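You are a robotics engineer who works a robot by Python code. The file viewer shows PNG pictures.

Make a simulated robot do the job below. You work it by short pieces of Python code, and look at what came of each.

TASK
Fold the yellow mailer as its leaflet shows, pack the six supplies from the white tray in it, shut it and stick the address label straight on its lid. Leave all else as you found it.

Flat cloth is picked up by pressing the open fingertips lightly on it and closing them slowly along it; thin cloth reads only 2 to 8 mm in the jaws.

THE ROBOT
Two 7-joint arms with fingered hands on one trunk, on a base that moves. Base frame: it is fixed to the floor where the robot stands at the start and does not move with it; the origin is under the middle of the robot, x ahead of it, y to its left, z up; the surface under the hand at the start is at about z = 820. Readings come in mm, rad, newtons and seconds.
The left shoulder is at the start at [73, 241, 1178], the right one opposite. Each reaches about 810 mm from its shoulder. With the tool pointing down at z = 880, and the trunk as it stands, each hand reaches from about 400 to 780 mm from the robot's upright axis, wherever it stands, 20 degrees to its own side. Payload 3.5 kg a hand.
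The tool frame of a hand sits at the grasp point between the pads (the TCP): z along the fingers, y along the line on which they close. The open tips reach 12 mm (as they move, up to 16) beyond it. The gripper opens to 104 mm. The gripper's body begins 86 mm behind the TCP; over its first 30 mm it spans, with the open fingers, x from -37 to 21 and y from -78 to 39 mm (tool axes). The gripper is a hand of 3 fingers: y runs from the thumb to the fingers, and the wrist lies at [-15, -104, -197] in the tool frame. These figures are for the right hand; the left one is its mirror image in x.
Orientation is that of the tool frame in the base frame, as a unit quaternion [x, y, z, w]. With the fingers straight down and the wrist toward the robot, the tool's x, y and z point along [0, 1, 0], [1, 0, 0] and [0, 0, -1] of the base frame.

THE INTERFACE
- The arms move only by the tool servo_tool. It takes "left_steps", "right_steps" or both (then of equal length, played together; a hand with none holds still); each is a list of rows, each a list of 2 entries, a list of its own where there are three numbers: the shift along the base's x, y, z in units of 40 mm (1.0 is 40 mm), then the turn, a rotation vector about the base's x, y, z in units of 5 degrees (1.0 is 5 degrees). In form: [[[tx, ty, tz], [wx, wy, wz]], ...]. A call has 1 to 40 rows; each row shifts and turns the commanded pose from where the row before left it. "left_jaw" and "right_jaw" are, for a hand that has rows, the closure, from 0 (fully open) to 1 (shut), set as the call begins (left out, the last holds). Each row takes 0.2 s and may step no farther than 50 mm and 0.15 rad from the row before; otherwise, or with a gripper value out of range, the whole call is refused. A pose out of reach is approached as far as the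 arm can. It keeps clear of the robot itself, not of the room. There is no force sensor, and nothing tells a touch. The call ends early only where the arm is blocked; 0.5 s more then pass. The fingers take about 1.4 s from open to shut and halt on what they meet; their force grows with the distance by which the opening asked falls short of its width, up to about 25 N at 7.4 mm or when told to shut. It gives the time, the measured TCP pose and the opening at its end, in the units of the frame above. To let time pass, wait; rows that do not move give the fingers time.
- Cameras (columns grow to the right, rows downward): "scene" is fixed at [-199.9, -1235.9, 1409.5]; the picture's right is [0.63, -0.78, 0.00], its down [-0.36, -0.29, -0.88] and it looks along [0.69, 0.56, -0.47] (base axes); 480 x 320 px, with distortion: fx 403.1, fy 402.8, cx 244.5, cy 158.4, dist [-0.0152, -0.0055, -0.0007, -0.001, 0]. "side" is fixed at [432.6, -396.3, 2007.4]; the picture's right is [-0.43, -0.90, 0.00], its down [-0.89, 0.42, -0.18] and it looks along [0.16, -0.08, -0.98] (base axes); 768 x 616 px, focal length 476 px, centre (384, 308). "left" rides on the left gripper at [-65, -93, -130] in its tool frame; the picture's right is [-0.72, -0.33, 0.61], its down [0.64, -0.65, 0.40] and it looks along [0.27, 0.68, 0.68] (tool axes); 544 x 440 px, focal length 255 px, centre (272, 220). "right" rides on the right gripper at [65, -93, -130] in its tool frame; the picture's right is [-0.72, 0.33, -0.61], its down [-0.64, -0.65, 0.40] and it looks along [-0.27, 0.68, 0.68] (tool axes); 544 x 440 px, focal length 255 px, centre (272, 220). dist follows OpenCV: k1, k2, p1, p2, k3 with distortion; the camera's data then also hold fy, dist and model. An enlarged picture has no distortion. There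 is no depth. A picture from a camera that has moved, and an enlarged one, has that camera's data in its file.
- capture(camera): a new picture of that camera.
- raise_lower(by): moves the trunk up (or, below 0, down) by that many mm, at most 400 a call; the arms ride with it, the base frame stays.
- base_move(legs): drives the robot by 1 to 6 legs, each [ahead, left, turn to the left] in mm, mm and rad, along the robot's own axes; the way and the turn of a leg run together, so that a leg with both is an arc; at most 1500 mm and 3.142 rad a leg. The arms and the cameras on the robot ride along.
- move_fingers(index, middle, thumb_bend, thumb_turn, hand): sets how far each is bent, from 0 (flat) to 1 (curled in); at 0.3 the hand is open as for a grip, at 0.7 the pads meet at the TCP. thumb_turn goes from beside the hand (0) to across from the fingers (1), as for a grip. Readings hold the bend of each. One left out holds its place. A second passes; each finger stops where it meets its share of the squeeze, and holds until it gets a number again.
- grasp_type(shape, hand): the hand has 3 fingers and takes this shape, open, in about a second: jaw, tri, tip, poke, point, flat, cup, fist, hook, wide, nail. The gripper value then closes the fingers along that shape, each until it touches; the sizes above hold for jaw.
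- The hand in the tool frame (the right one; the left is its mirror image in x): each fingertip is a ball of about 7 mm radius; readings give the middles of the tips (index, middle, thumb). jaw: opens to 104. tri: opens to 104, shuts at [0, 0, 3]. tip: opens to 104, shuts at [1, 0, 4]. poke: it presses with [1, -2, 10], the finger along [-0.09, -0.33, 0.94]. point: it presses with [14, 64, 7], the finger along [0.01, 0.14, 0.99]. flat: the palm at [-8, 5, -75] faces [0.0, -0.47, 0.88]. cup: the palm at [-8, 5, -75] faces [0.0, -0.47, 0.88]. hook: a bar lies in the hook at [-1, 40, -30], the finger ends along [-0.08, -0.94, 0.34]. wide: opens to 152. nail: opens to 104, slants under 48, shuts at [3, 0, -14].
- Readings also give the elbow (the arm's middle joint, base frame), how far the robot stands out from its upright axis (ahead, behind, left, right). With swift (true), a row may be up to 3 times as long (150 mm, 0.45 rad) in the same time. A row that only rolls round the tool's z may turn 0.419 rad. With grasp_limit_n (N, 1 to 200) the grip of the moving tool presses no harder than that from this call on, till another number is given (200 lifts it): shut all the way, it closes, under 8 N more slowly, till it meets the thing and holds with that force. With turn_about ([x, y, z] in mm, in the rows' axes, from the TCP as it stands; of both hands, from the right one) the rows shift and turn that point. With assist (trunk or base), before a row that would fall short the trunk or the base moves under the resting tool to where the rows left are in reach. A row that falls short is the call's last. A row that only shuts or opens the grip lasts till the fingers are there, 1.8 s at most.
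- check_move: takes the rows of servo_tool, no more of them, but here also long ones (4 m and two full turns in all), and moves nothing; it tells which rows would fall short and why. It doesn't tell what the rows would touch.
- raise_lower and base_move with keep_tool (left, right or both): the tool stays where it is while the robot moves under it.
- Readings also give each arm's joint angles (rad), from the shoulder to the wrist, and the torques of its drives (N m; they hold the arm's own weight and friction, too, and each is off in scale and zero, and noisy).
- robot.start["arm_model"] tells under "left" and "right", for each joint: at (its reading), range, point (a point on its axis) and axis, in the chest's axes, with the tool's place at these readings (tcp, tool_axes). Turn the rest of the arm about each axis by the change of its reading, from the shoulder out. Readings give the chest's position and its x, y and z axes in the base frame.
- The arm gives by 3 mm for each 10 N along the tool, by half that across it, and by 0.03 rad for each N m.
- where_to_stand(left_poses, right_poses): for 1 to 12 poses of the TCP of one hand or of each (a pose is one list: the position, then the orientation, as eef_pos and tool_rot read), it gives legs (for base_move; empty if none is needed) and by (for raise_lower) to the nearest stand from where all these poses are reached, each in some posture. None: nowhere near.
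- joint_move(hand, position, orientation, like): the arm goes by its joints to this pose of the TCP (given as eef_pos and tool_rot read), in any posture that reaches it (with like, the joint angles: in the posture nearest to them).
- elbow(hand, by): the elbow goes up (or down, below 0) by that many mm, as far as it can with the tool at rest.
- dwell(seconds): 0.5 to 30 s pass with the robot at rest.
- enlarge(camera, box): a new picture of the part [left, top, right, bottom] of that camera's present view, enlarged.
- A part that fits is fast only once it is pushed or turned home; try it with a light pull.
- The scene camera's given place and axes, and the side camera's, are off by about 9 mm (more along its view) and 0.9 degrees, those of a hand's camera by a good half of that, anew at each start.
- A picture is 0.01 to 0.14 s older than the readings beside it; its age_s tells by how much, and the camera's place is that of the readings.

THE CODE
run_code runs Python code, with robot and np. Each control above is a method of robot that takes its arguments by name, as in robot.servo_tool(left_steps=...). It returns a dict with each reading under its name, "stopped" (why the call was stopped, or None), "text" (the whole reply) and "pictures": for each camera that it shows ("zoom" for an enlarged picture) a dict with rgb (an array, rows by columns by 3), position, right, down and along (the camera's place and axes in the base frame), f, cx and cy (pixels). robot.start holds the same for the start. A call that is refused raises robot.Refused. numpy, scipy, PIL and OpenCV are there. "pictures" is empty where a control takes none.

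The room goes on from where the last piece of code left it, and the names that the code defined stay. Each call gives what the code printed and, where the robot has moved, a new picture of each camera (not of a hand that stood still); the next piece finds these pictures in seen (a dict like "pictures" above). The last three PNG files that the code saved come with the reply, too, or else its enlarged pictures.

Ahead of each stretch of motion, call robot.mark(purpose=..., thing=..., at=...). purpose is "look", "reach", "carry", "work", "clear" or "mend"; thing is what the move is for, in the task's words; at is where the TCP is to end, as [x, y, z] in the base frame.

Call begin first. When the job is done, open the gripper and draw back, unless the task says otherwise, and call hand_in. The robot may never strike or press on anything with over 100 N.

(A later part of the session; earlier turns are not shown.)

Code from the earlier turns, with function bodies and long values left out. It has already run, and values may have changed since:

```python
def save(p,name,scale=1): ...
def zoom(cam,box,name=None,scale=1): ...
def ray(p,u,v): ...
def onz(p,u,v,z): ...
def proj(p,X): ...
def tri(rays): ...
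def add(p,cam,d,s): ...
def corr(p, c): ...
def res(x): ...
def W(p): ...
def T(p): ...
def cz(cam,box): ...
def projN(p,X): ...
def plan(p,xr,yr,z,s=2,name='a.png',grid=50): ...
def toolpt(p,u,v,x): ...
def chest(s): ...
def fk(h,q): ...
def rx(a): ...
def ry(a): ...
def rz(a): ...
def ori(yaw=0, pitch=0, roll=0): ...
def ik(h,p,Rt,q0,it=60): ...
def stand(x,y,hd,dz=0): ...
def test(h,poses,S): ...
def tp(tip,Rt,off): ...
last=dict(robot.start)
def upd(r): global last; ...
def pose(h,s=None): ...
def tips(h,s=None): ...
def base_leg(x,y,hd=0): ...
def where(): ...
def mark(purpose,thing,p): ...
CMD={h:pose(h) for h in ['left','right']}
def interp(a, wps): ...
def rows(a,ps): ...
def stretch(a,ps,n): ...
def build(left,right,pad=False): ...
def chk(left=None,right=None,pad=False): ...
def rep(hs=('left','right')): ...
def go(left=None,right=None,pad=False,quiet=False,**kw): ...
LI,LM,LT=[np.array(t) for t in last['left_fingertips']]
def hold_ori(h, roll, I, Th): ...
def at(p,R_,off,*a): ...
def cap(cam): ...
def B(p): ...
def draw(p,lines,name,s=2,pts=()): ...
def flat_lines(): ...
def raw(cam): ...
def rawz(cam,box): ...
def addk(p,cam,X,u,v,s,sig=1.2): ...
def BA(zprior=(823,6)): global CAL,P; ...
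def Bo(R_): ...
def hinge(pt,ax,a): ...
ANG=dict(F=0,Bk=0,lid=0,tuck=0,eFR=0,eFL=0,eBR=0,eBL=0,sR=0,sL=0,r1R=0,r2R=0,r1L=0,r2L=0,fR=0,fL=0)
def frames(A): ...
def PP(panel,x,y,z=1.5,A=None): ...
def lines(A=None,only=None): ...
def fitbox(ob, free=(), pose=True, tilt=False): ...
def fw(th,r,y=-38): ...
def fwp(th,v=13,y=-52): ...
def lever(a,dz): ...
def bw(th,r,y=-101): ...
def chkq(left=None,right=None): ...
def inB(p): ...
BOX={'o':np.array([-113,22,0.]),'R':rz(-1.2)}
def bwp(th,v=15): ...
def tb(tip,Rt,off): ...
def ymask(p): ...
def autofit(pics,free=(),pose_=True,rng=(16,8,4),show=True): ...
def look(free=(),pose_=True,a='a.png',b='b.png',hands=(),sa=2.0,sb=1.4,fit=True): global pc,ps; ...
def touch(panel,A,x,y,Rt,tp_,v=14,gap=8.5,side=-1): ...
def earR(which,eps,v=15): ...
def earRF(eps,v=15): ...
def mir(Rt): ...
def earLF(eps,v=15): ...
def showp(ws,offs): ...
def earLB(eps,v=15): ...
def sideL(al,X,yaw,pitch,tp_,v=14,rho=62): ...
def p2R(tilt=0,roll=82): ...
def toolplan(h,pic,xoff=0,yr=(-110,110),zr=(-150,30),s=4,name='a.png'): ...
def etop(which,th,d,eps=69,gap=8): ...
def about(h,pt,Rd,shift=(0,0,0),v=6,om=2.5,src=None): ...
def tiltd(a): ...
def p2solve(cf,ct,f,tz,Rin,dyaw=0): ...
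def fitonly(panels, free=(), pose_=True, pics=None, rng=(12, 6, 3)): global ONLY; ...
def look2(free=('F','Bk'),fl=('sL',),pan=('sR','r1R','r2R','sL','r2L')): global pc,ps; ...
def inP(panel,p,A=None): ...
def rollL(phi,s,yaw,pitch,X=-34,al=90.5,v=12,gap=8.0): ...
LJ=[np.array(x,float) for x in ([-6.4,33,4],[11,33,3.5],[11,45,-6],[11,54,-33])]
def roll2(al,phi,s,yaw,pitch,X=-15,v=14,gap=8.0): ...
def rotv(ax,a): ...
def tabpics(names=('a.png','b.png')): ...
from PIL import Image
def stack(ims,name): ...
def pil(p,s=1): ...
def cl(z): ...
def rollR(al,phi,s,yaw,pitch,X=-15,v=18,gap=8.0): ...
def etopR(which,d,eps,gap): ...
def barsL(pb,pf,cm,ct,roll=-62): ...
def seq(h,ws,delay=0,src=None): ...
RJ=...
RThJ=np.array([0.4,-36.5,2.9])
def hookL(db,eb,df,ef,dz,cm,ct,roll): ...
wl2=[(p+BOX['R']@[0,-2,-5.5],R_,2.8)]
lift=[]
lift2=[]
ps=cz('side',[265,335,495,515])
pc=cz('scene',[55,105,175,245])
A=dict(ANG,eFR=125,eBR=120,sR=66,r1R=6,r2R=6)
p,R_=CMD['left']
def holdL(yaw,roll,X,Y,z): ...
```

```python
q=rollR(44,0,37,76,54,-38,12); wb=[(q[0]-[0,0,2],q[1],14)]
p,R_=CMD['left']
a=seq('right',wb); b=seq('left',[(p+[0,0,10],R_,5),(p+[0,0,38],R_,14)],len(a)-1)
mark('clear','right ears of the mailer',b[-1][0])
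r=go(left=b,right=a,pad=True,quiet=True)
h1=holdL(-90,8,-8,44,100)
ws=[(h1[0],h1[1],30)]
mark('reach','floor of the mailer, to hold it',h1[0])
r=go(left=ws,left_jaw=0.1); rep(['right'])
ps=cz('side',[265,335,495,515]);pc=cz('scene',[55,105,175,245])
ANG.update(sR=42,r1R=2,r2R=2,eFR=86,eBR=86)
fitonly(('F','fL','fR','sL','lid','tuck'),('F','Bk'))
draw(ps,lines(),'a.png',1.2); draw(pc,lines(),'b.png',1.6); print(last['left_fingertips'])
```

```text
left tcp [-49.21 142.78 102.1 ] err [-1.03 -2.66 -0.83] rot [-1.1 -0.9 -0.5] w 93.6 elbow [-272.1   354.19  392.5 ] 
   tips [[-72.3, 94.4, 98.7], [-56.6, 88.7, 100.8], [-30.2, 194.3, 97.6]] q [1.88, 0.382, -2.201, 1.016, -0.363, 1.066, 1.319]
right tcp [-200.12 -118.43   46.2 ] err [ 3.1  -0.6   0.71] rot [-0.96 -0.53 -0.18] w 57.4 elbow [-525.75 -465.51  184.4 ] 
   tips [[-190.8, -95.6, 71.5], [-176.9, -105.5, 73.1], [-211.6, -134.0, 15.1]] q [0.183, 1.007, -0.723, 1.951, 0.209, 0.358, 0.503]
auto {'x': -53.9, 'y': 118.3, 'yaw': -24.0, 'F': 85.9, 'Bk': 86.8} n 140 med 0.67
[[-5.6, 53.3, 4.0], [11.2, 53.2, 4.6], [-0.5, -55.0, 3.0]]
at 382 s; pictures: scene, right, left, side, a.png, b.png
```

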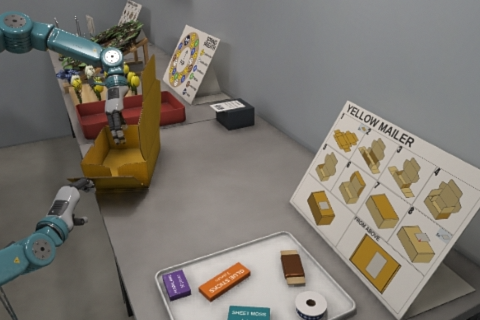

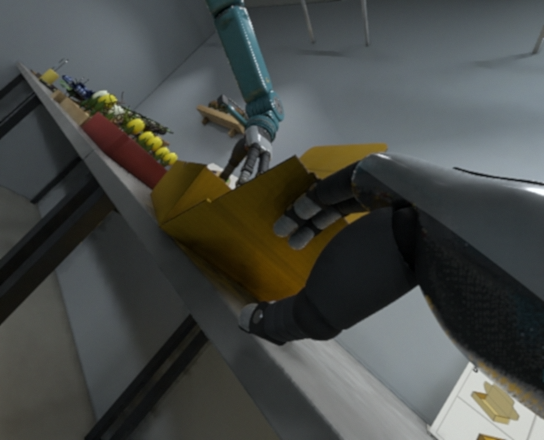

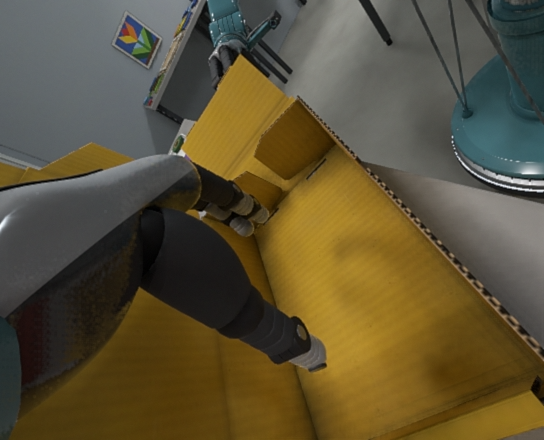

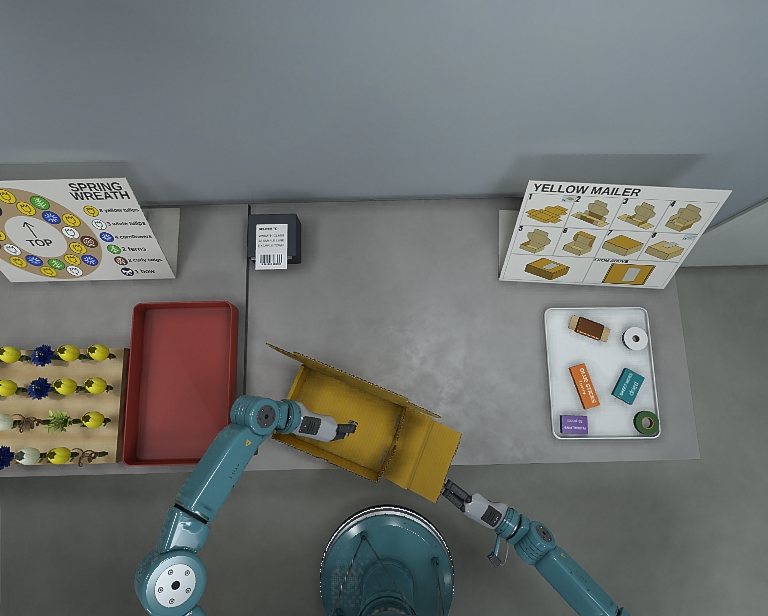

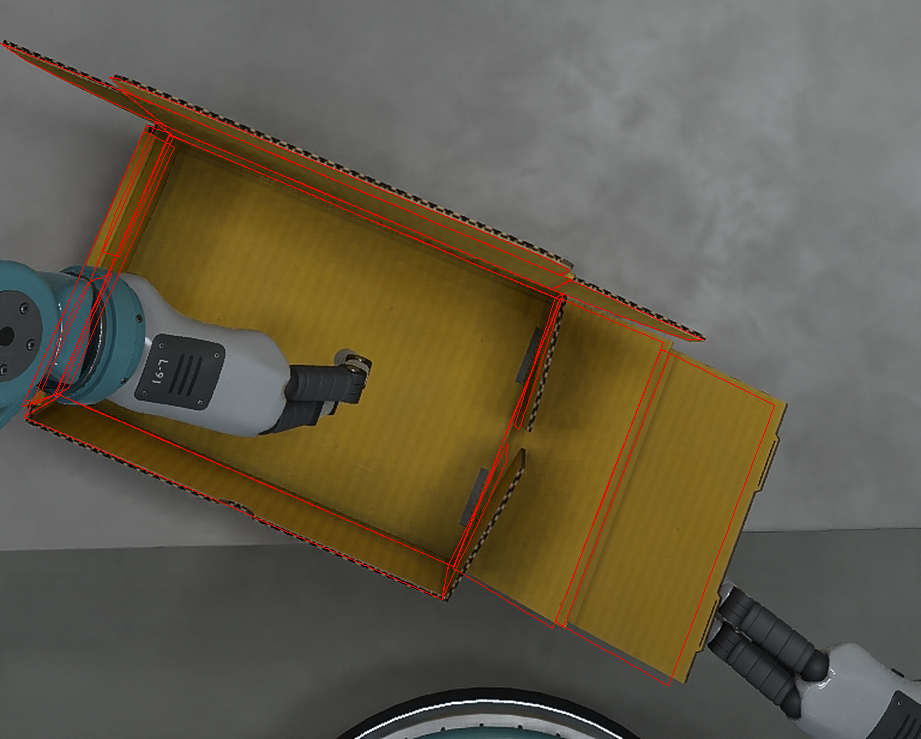

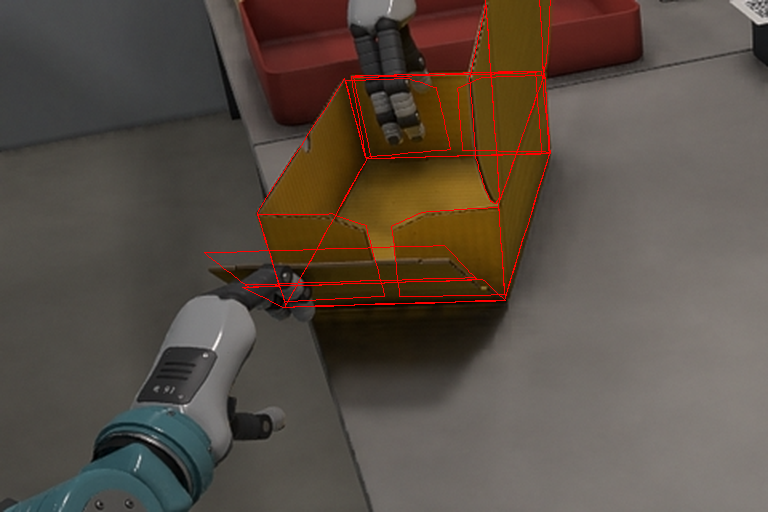

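```python
ANG.update(sR=37)
h1=holdL(-90,8,-10,42,80); h2=holdL(-90,8,-10,42,16); h3=holdL(-90,8,-10,42,3)
el=np.array([-1,-2,0])
wl3=[(h1[0]-el,h1[1],20),(h2[0]-el,h2[1],24),(h3[0]-el,h3[1],7)]
lift3=[]
for al,s,yw,pt,X in ((42,42,77,54,-42),(58,42,80,47,-38),(78,43,85,34,-30)):
    q=rollR(al,0,s,yw,pt,X,14); lift3.append((q[0]-[0,0,1.5],q[1],13))
showp([CMD['right']]+lift3,RJ+[RThJ])
b=seq('left',wl3); a=seq('right',lift3,len(b))
if chk(left=b,right=a,pad=True):
    mark('work','right side wall of the mailer',lift3[-1][0])
    r=go(left=b,right=a,pad=True)
ps=cz('side',[265,335,495,515]);pc=cz('scene',[55,105,175,245])
ANG.update(sR=74,r1R=6,r2R=6,eFR=88,eBR=88)
fitonly(('F','fL','fR','sL','lid','tuck'),('F','Bk'))
draw(ps,lines(),'a.png',1.2); draw(pc,lines(),'b.png',1.6); draw(cap('left'),lines(),'c.png',1.6)
```

```text
[[-41.0, -252.0, 71.0], [-25.0, -255.0, 73.0], [-25.0, -257.0, 88.0], [-29.0, -273.0, 110.0], [-40.0, -323.0, 119.0], [-45.0, -295.0, 14.0]]
[[-50.0, -242.0, 70.0], [-34.0, -245.0, 72.0], [-34.0, -247.0, 87.0], [-38.0, -264.0, 109.0], [-49.0, -313.0, 118.0], [-54.0, -285.0, 13.0]]
[[-46.0, -213.0, 102.0], [-30.0, -215.0, 103.0], [-29.0, -215.0, 119.0], [-32.0, -229.0, 143.0], [-40.0, -278.0, 158.0], [-49.0, -263.0, 51.0]]
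[[-38.0, -172.0, 126.0], [-22.0, -172.0, 127.0], [-21.0, -169.0, 142.0], [-22.0, -177.0, 169.0], [-26.0, -222.0, 195.0], [-38.0, -232.0, 87.0]]
17 rows: every row is in reach
left tcp [-43.26 158.15  12.1 ] err [-0.69 -3.03  6.17] rot [-0.6  -1.   -0.01] w 95.0 elbow [-265.2   331.62  321.3 ] 
   tips [[-66.9, 110.0, 8.2], [-51.3, 104.2, 10.3], [-23.6, 209.5, 8.1]] q [1.644, 0.311, -2.164, 0.763, -0.375, 1.091, 1.154]
right tcp [-167.57  -54.2   113.3 ] err [ 1.1  -0.81  3.26] rot [-1.01 -0.67  0.21] w 57.4 elbow [-382.96 -463.06  298.9 ] 
   tips [[-158.0, -23.9, 128.8], [-142.5, -31.4, 130.2], [-181.4, -79.5, 90.8]] q [1.417, 1.028, -1.724, 2.105, 0.436, -0.105, 0.785]
auto {'x': -53.3, 'y': 118.9, 'yaw': -24.1, 'F': 85.7, 'Bk': 86.8} n 123 med 0.59
at 386 s; pictures: scene, right, left, side, a.png, b.png, c.png
```

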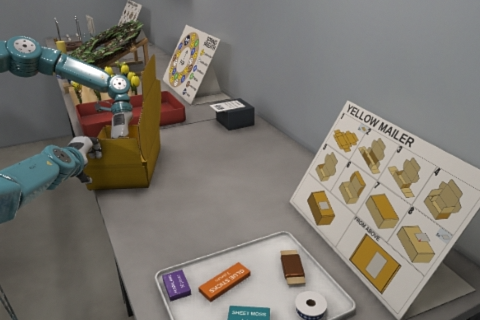

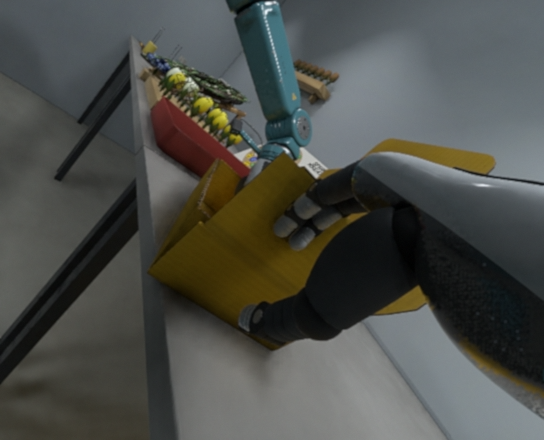

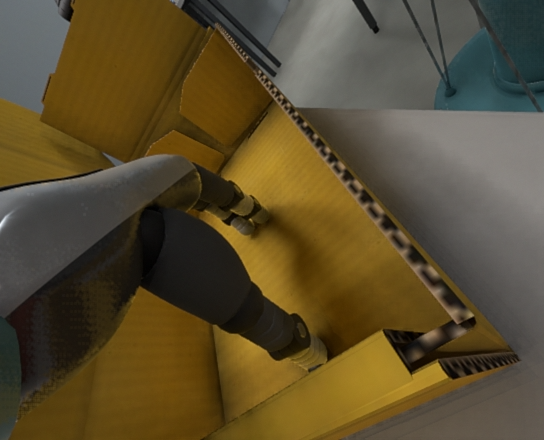

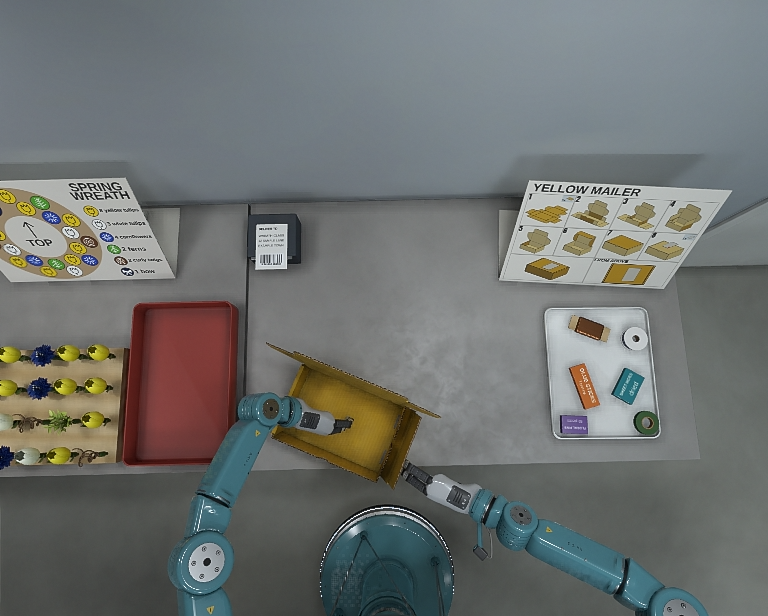

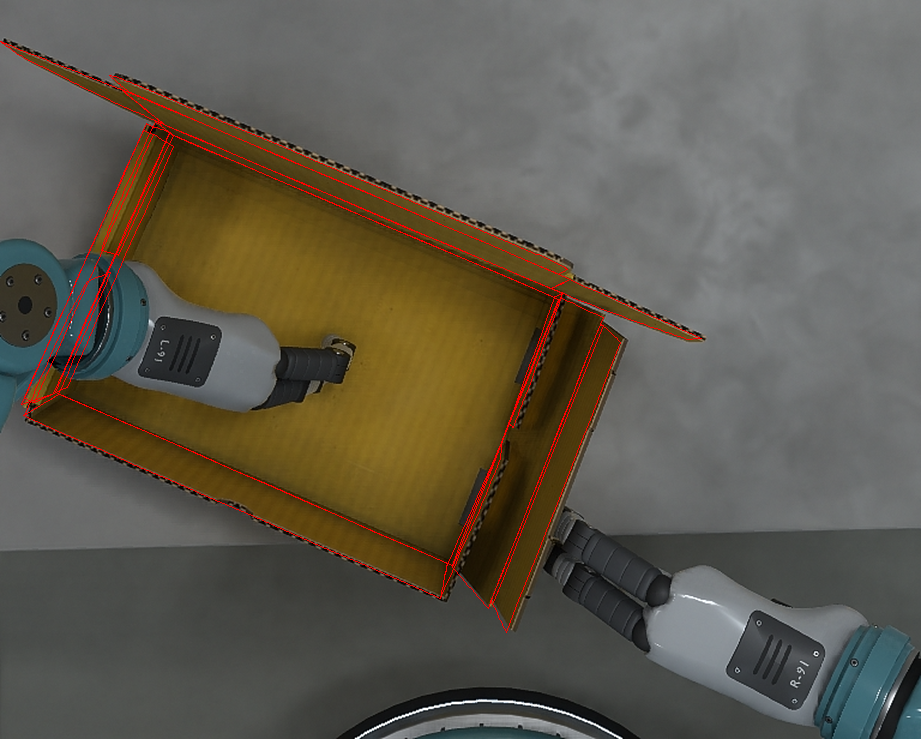

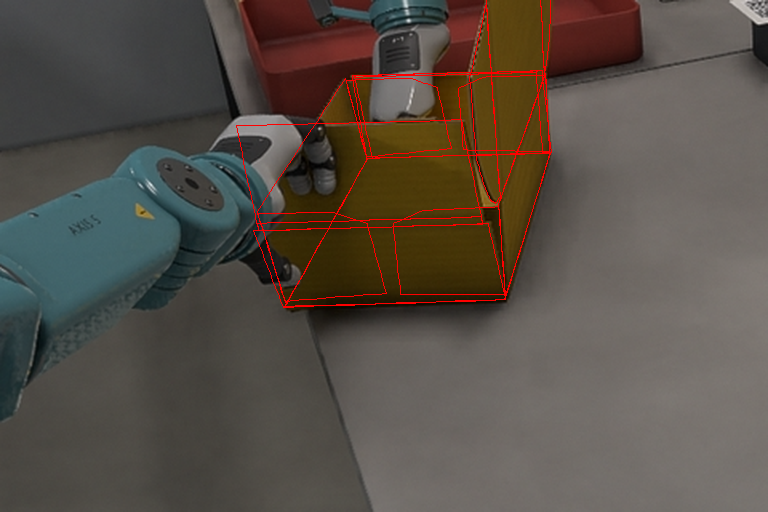

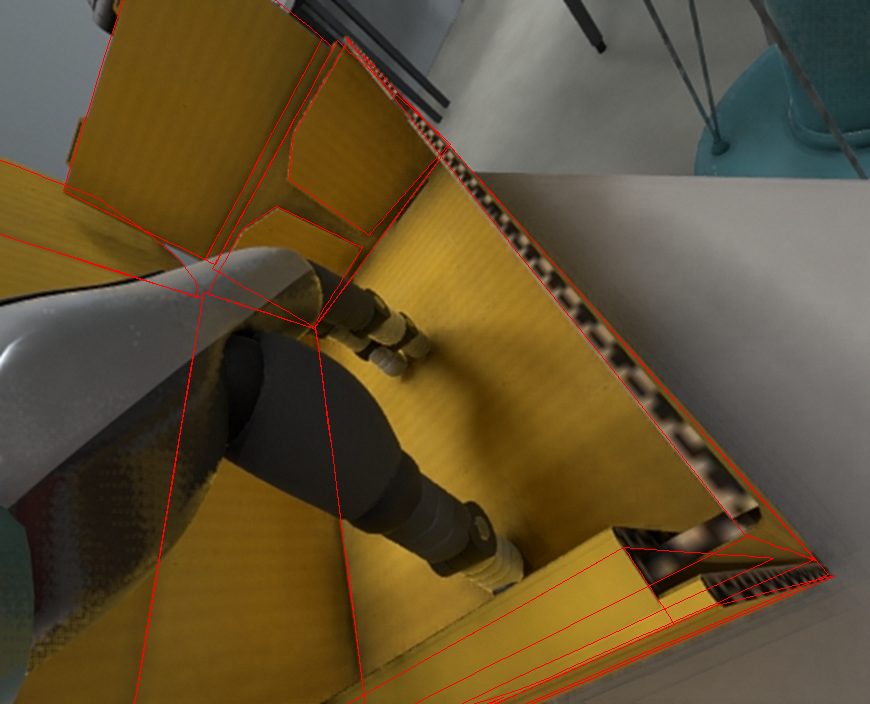

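```python
rl=[]
for al,ph,s,yw,pt,X in ((90,8,44,88,25,-26),(90,45,46,89,22,-24),(90,68,47,90,20,-22),(90,90,47,90,18,-20),(90,112,48,90,9,-19),(90,134,49,90,0,-18)):
    q=rollR(al,ph,s,yw,pt,X,11); rl.append((q[0]-[0.8,-0.6,2.5],q[1],11))
showp([CMD['right']]+rl,RJ+[RThJ])
print([inB(x).round(0) for x in tips('left')]); p,R_=pose('left'); showp([(p,R_)],[np.array([11,72,-38]),np.array([11,45,-82]),np.array([0,39,-116]),np.array([0,0,-160])])
chk(right=rl)
```

```text
[[-38.0, -173.0, 126.0], [-22.0, -173.0, 127.0], [-21.0, -170.0, 142.0], [-22.0, -178.0, 169.0], [-26.0, -223.0, 195.0], [-38.0, -233.0, 87.0]]
[[-35.0, -136.0, 133.0], [-19.0, -135.0, 134.0], [-18.0, -129.0, 148.0], [-18.0, -134.0, 176.0], [-20.0, -174.0, 209.0], [-32.0, -201.0, 104.0]]
[[-33.0, -101.0, 126.0], [-17.0, -100.0, 127.0], [-16.0, -94.0, 140.0], [-16.0, -96.0, 168.0], [-17.0, -135.0, 203.0], [-29.0, -168.0, 100.0]]
[[-31.0, -87.0, 112.0], [-15.0, -85.0, 113.0], [-14.0, -78.0, 126.0], [-14.0, -80.0, 155.0], [-14.0, -117.0, 191.0], [-26.0, -154.0, 89.0]]
[[-29.0, -79.0, 95.0], [-13.0, -78.0, 95.0], [-12.0, -70.0, 109.0], [-12.0, -71.0, 137.0], [-12.0, -107.0, 174.0], [-24.0, -147.0, 74.0]]
[[-28.0, -78.0, 75.0], [-12.0, -76.0, 76.0], [-11.0, -67.0, 88.0], [-11.0, -63.0, 116.0], [-11.0, -93.0, 158.0], [-23.0, -148.0, 65.0]]
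[[-27.0, -84.0, 56.0], [-11.0, -82.0, 57.0], [-10.0, -71.0, 67.0], [-10.0, -63.0, 94.0], [-10.0, -85.0, 141.0], [-22.0, -155.0, 58.0]]
[array([ -9., -14.,   8.]), array([  8., -13.,  10.]), array([-10.,  95.,   8.])]
[[2.0, -31.0, 53.0], [-7.0, -4.0, 96.0], [-23.0, 2.0, 127.0], [-32.0, 41.0, 170.0]]
16 rows: every row is in reach
at 386 s; pictures: scene, side
```

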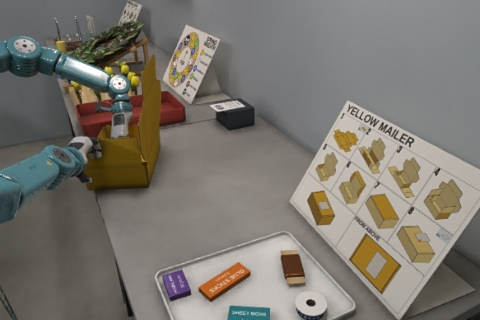

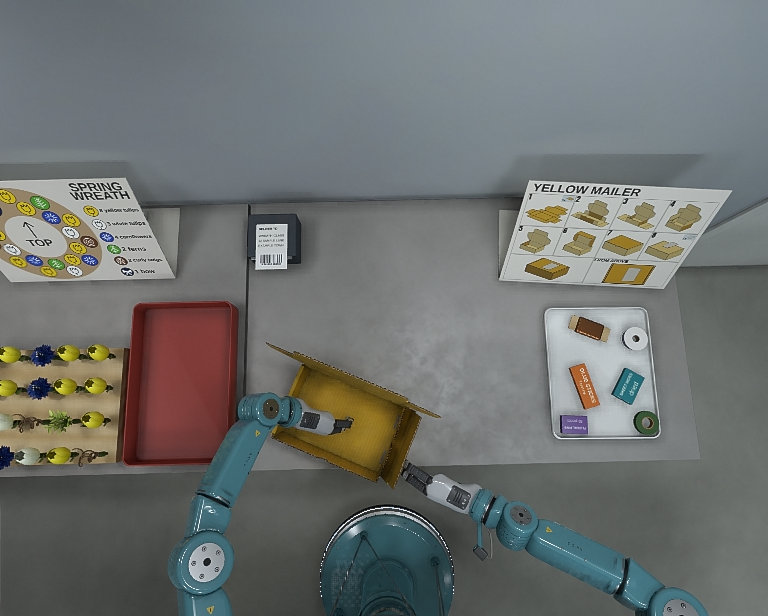

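```python
mark('work','right inner panel of the mailer',rl[-1][0])
r=go(right=rl); rep(['left'])
ps=cz('side',[265,335,495,515]);pc=cz('scene',[55,105,175,245])
ANG.update(sR=90,r1R=67,r2R=67,eFR=90,eBR=90)
fitonly(('F','fL','fR','sL','lid','tuck'),('F','Bk'))
print([inB(x).round(1) for x in tips('right')],last['right_fingertips'])
draw(ps,lines(),'a.png',1.2); draw(pc,lines(),'b.png',1.6); draw(cap('left'),lines(),'c.png',1.6)
```

```text
right tcp [-120.52   19.95   64.1 ] err [0.5  0.37 3.51] rot [-0.57 -0.8   0.81] w 58.3 elbow [-271.83 -231.    463.3 ] 
   tips [[-111.4, 55.0, 59.1], [-96.7, 48.9, 60.4], [-135.3, -13.5, 61.3]] q [2.149, 0.091, -2.564, 1.621, -0.103, 0.105, 2.161]
left tcp [-43.71 159.37  13.2 ] err [-1.14 -1.8   7.27] rot [-0.49 -1.12  0.1 ] w 91.7 elbow [-265.98  332.36  325.1 ] 
   tips [[-67.3, 111.2, 9.2], [-51.6, 105.4, 11.3], [-23.7, 210.5, 10.6]] q [1.648, 0.311, -2.168, 0.764, -0.379, 1.087, 1.157]
auto {'x': -53.4, 'y': 118.7, 'yaw': -24.1, 'F': 86.3, 'Bk': 86.8} n 130 med 0.66
[array([-26.8, -81.9,  59.1]), array([-11. , -81.4,  60.4]), array([ -20.7, -154.1,   61.3])] [[5.5, 35.8, 4.8], [-10.4, 36.0, 3.8], [0.4, -36.5, 2.9]]
at 390 s; pictures: scene, right, left, side, a.png, b.png, c.png
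```

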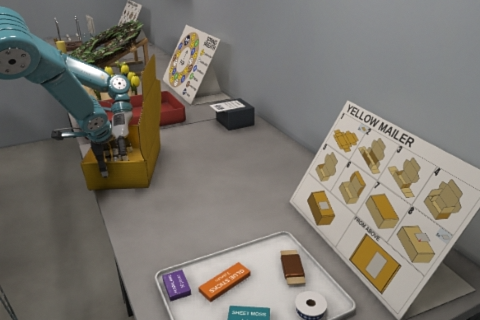

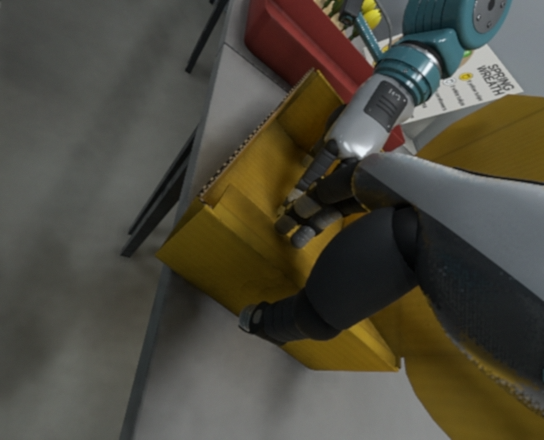

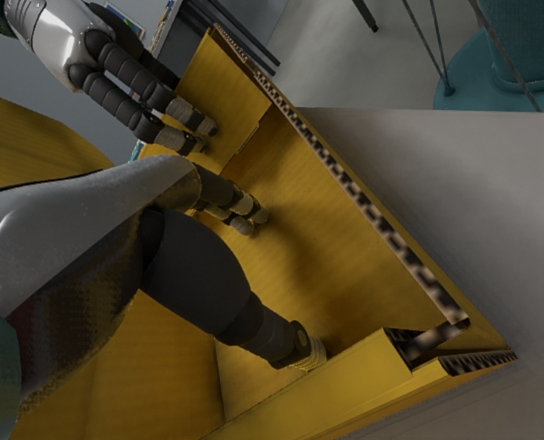

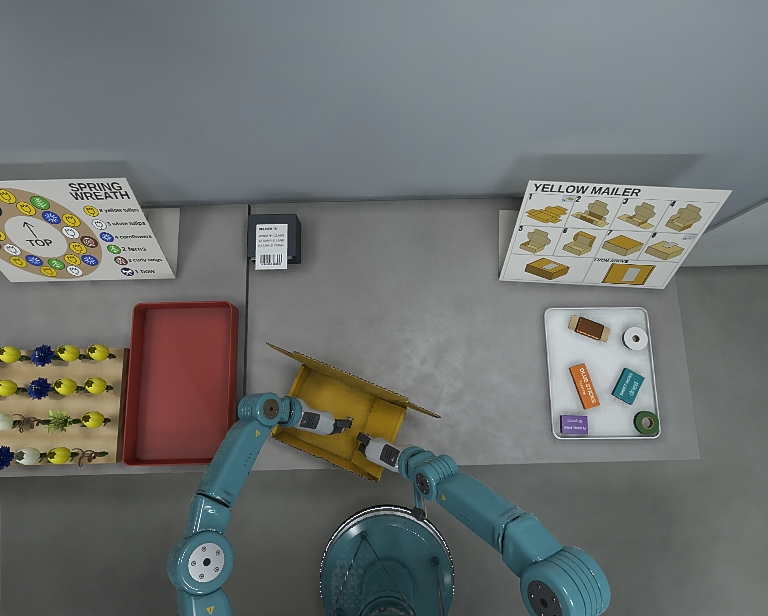

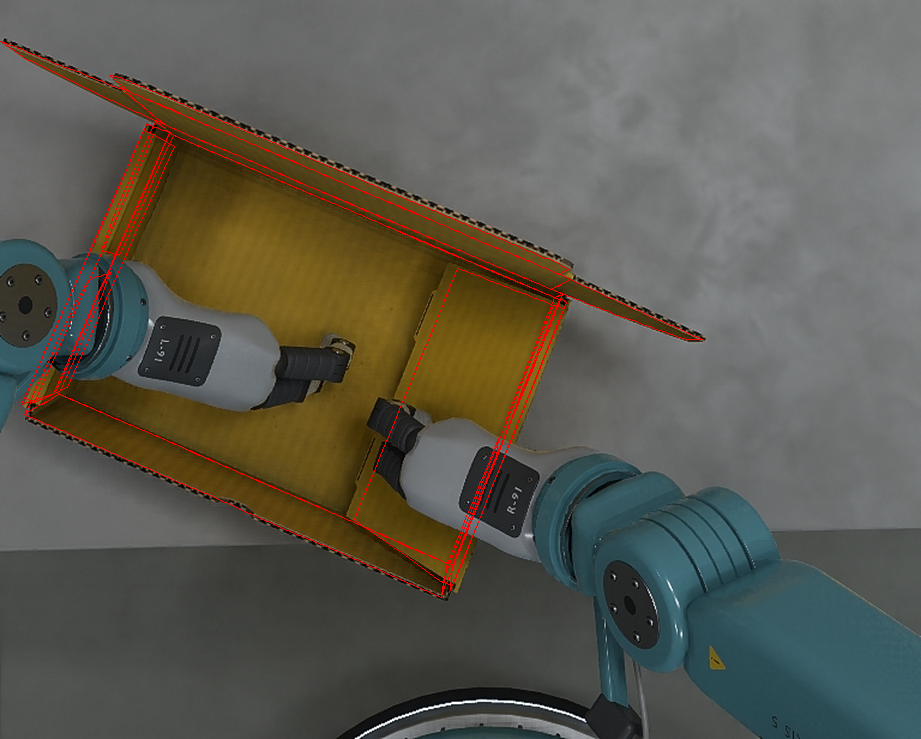

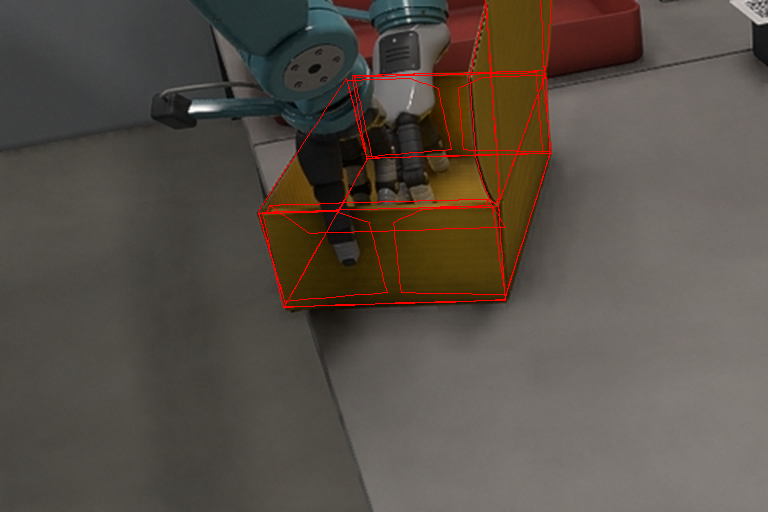

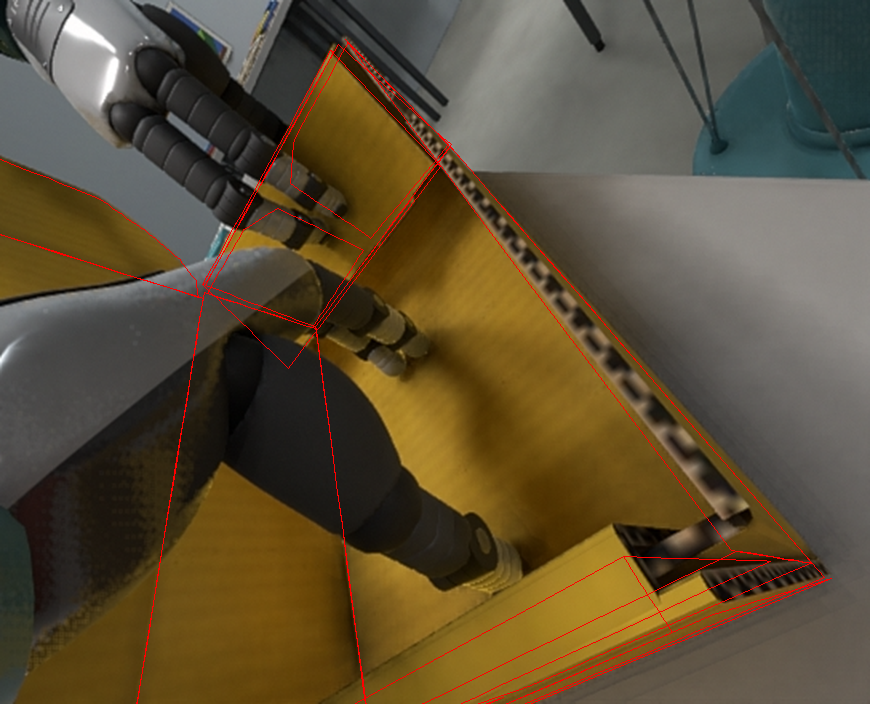

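```python
Rp=Bo(ori(90,0)); eR=np.array([0.8,0,2.8])
mark('work','right inner panel of the mailer',B((-18,-127,27)))
r=go(right=[(B((-18,-123,45))-eR,Rp,6)],right_jaw=0.71,quiet=True)
r=go(right=[(B((-18,-126,33))-eR,Rp,5)],right_jaw=0.80,quiet=True)
print([inB(x).round(1) for x in tips('right')])
r=go(right=[(B((-18,-127,27))-eR,Rp,2.5)],right_jaw=1.0,grasp_limit_n=12)
print([inB(x).round(1) for x in tips('right')],last['right_fingertips'])
ps=cz('side',[265,335,495,515]);pc=cz('scene',[55,105,175,245])
ANG.update(sR=90,r1R=70,r2R=108)
fitonly(('F','fL','fR','sL','lid','tuck'),('F','Bk'))
draw(ps,lines(),'a.png',1.2); pil(cz('left',[150,10,330,210])).save('b.png'); pil(cz('right',[130,130,330,330])).save('c.png')
```

```text
[array([ -24.4, -100.8,   29.4]), array([ -7.8, -99.9,  29.2]), array([ -18.5, -146.5,   31.4])]
right tcp [-120.7    10.96   32.6 ] err [1.84 0.81 8.4 ] rot [-0.34 -0.8   0.76] w 29.0 elbow [-262.71 -235.08  435.3 ] 
   tips [[-117.8, 34.1, 29.9], [-102.3, 26.9, 30.1], [-127.3, -1.6, 32.0]] q [2.058, 0.119, -2.562, 1.6, -0.122, 0.063, 2.11]
[array([ -24.1, -103.5,   29.9]), array([  -7. , -103.8,   30.1]), array([ -18.3, -140. ,   32. ])] [[6.5, 22.4, 2.6], [-10.6, 21.9, 2.7], [1.1, -14.2, 0.6]]
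auto {'x': -53.7, 'y': 118.8, 'yaw': -24.1, 'F': 87.3, 'Bk': 86.7} n 131 med 0.7
at 394 s; pictures: scene, right, left, side, a.png, b.png, c.png
```

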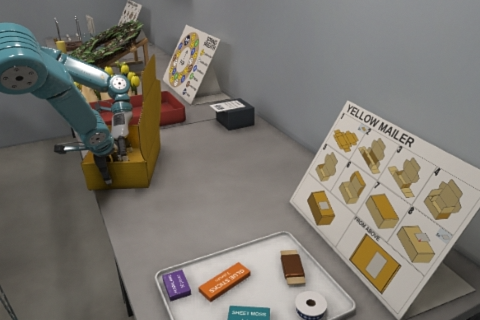

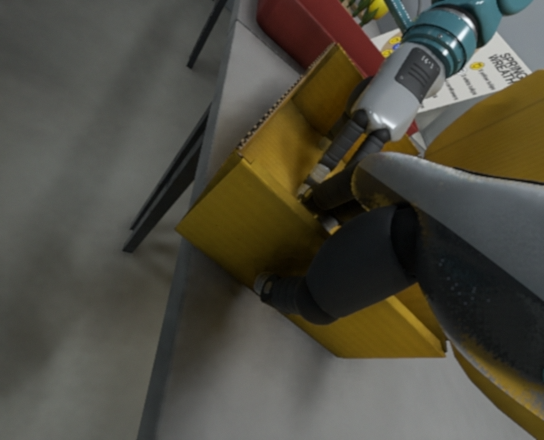

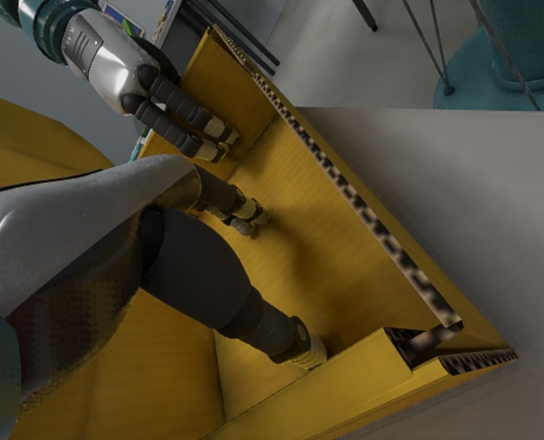

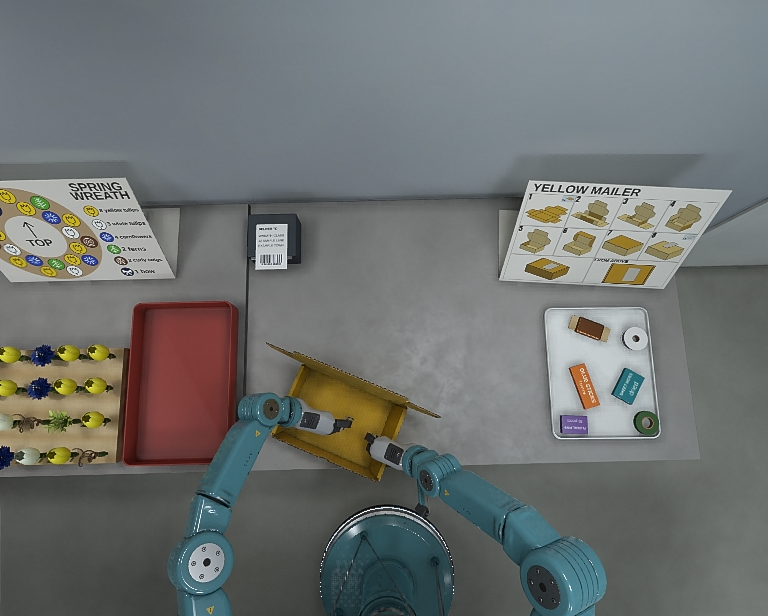

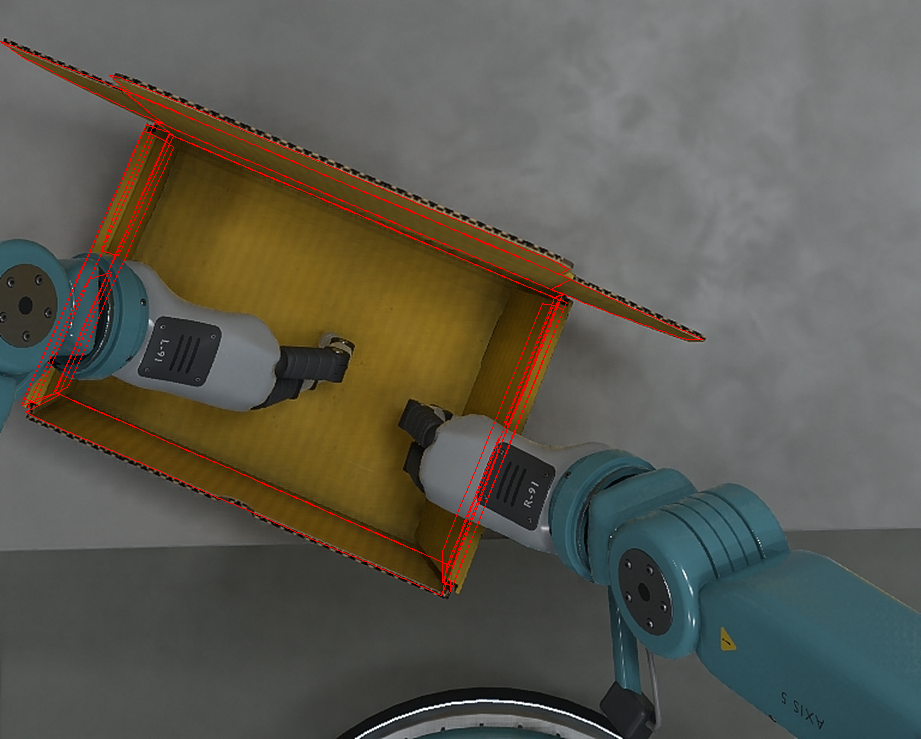

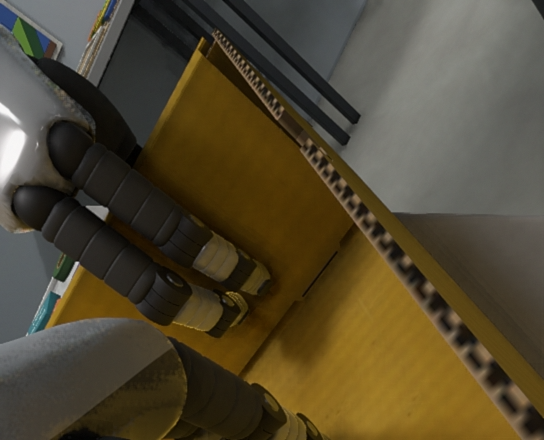

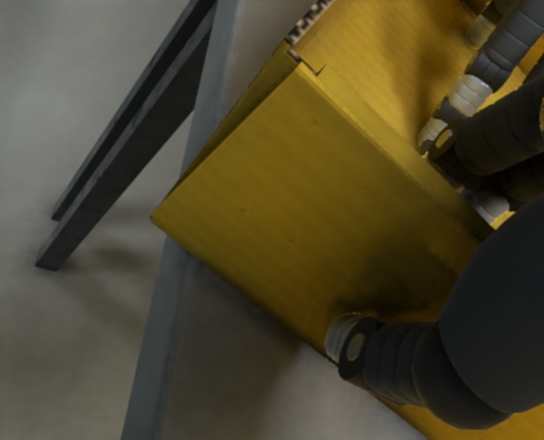

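```python
p,R_=CMD['right']
r=go(right=[(p+[0,0,6.5],R_,2.2),(p+[0,0,6.5],R_),(p+[0,0,6.5],R_)],right_jaw=1.0,grasp_limit_n=14)
print([inB(x).round(1) for x in tips('right')],last['right_fingertips'])
ps=cz('side',[340,390,450,490])
draw(ps,lines(),'a.png',1.2); pil(cz('left',[150,10,330,210])).save('b.png'); pil(cz('right',[130,130,330,330])).save('c.png')
```

```text
right tcp [-121.77   11.13   32.5 ] err [0.77 0.98 1.8 ] rot [-0.46 -0.69  0.87] w 26.8 elbow [-262.07 -241.06  438.4 ] 
   tips [[-118.8, 34.0, 28.8], [-102.5, 27.2, 28.1], [-128.4, -1.5, 31.9]] q [2.065, 0.119, -2.566, 1.606, -0.119, 0.066, 2.11]
[array([ -24.9, -104. ,   28.8]), array([  -7.2, -103.5,   28.1]), array([ -19.1, -140.3,   31.9])] [[6.4, 22.2, 3.6], [-11.3, 22.4, 4.5], [1.1, -14.2, 0.6]]
at 396 s; pictures: scene, side, a.png, b.png, c.png
```

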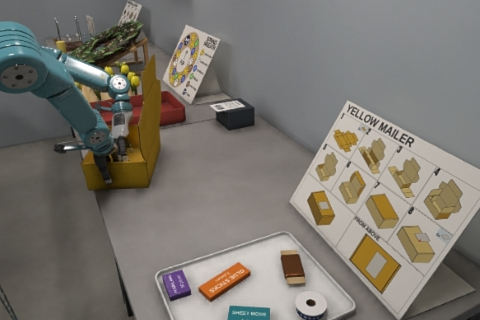

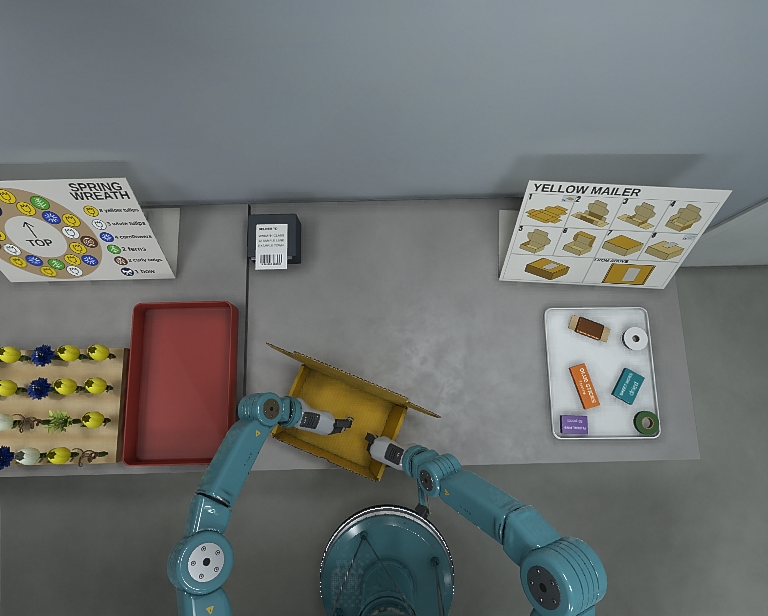

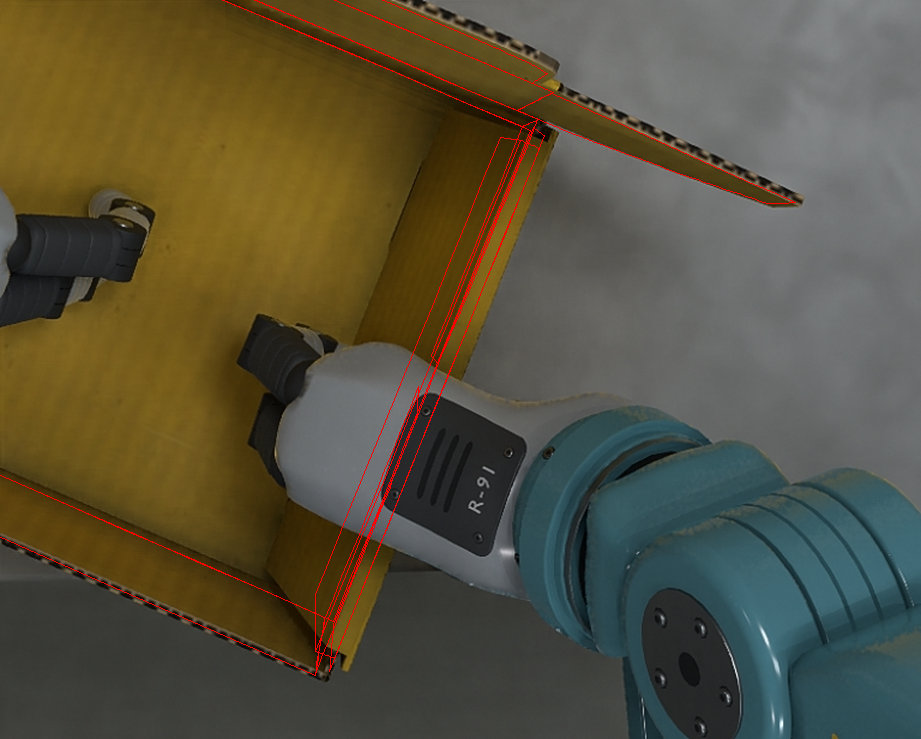

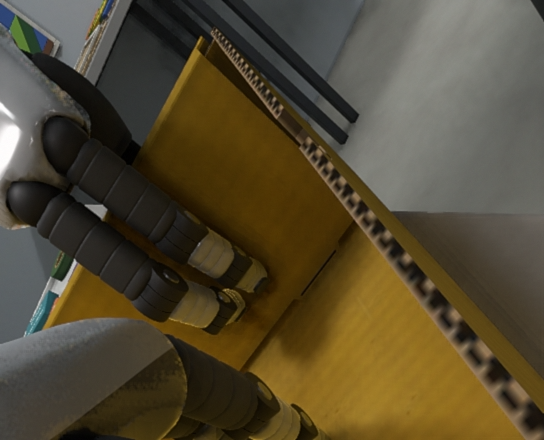

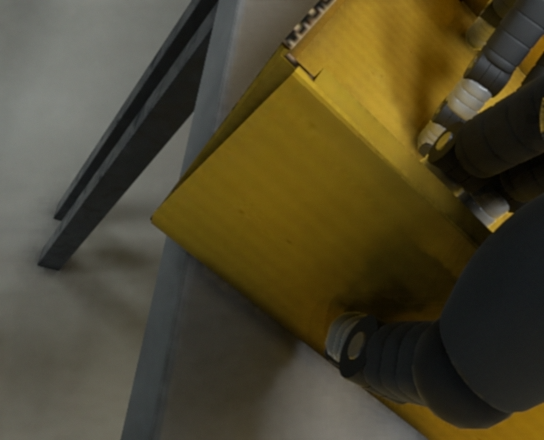

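```python
p,R_=CMD['right']; R2=Bo(ori(90,6))
r=go(right=[(p+[0,0,1],R2,2,2),(p+[0,0,1],R2),(p+[0,0,1],R2)],right_jaw=1.0,grasp_limit_n=24)
print([inB(x).round(1) for x in tips('right')],last['right_fingertips'])
ps=cz('side',[340,390,450,490])
draw(ps,lines(),'a.png',1.2); pil(cz('left',[150,10,330,210])).save('b.png'); pil(cz('right',[130,130,330,330])).save('c.png')
```

```text
right tcp [-121.73    8.4    33.5 ] err [ 0.81 -1.75  1.8 ] rot [-0.89 -0.76  0.38] w 11.2 elbow [-265.43 -274.14  419.9 ] 
   tips [[-123.4, 20.7, 31.3], [-107.0, 15.2, 32.9], [-125.6, 1.2, 31.8]] q [2.002, 0.243, -2.485, 1.66, -0.173, -0.007, 2.037]
[array([ -23.6, -118.1,   31.3]), array([  -6.3, -116.4,   32.9]), array([ -17.7, -136.8,   31.8])] [[6.5, 10.3, 3.1], [-10.8, 12.0, 2.0], [0.7, -8.3, 0.9]]
at 398 s; pictures: scene, right, side, a.png, b.png, c.png
```

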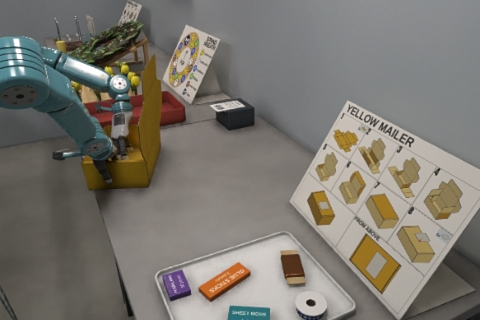

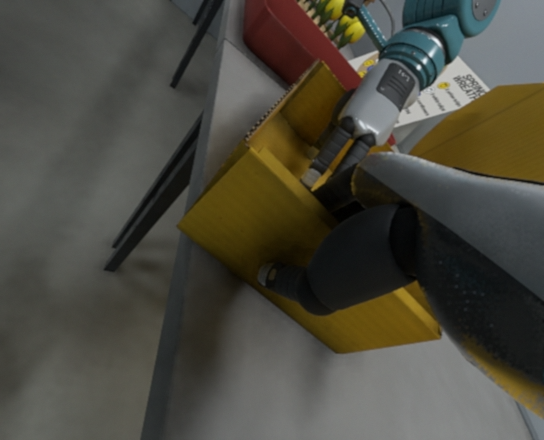

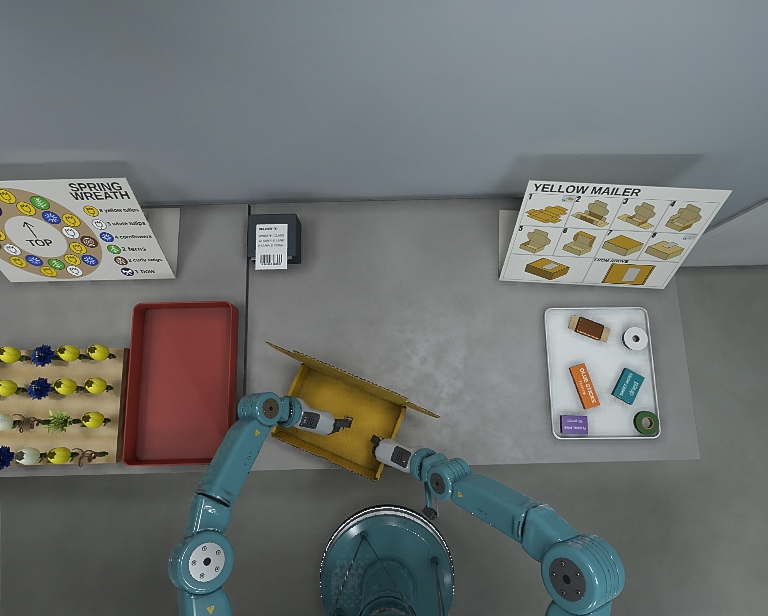

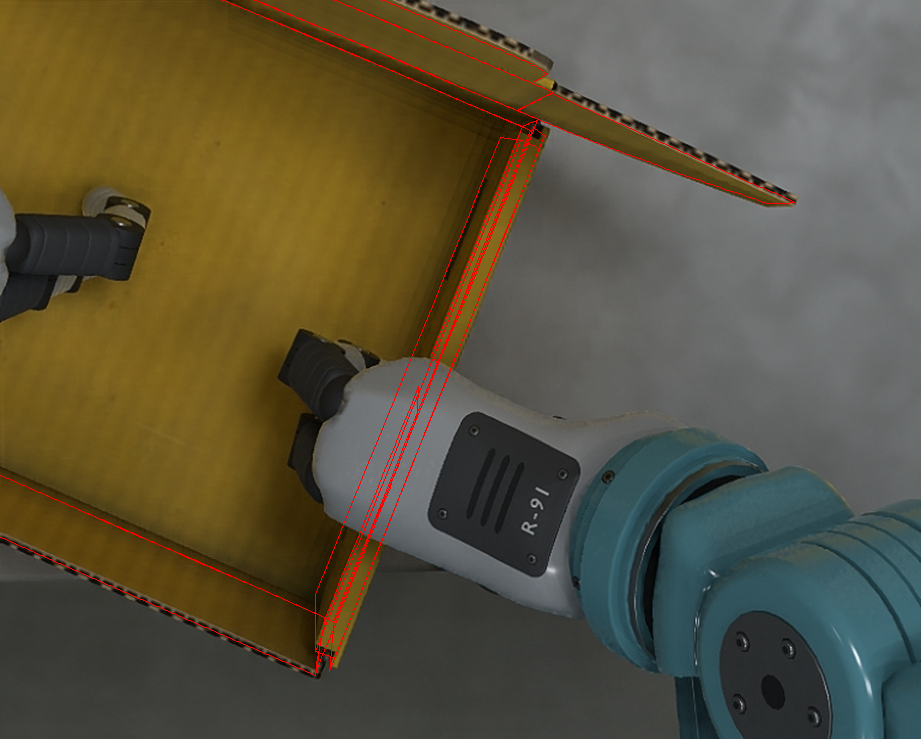

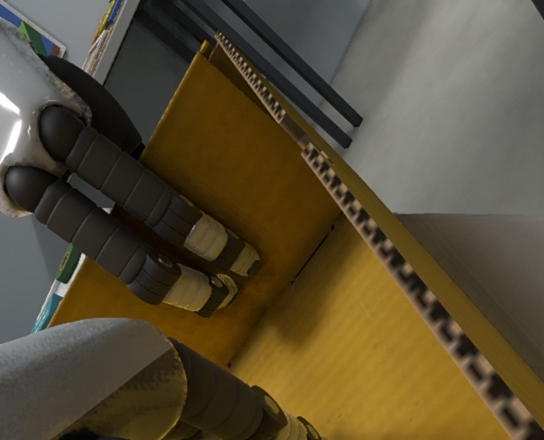

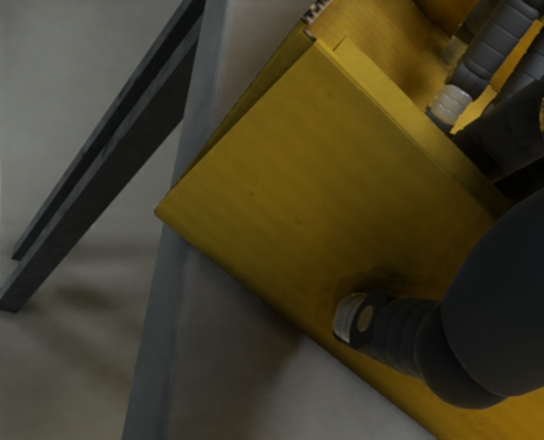

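```python
z1=cz('left',[215,95,305,185]); pil(z1).resize((1088,880),Image.LANCZOS).point(lambda v:min(255,v*1.8)).save('a.png')
z2=cz('right',[215,120,305,210]); pil(z2).resize((1088,880),Image.LANCZOS).point(lambda v:min(255,v*1.5)).save('b.png')
z3=cz('left',[360,290,530,430]); pil(z3).resize((1088,880),Image.LANCZOS).save('c.png')
```

```text
at 398 s; pictures: a.png, b.png, c.png
```

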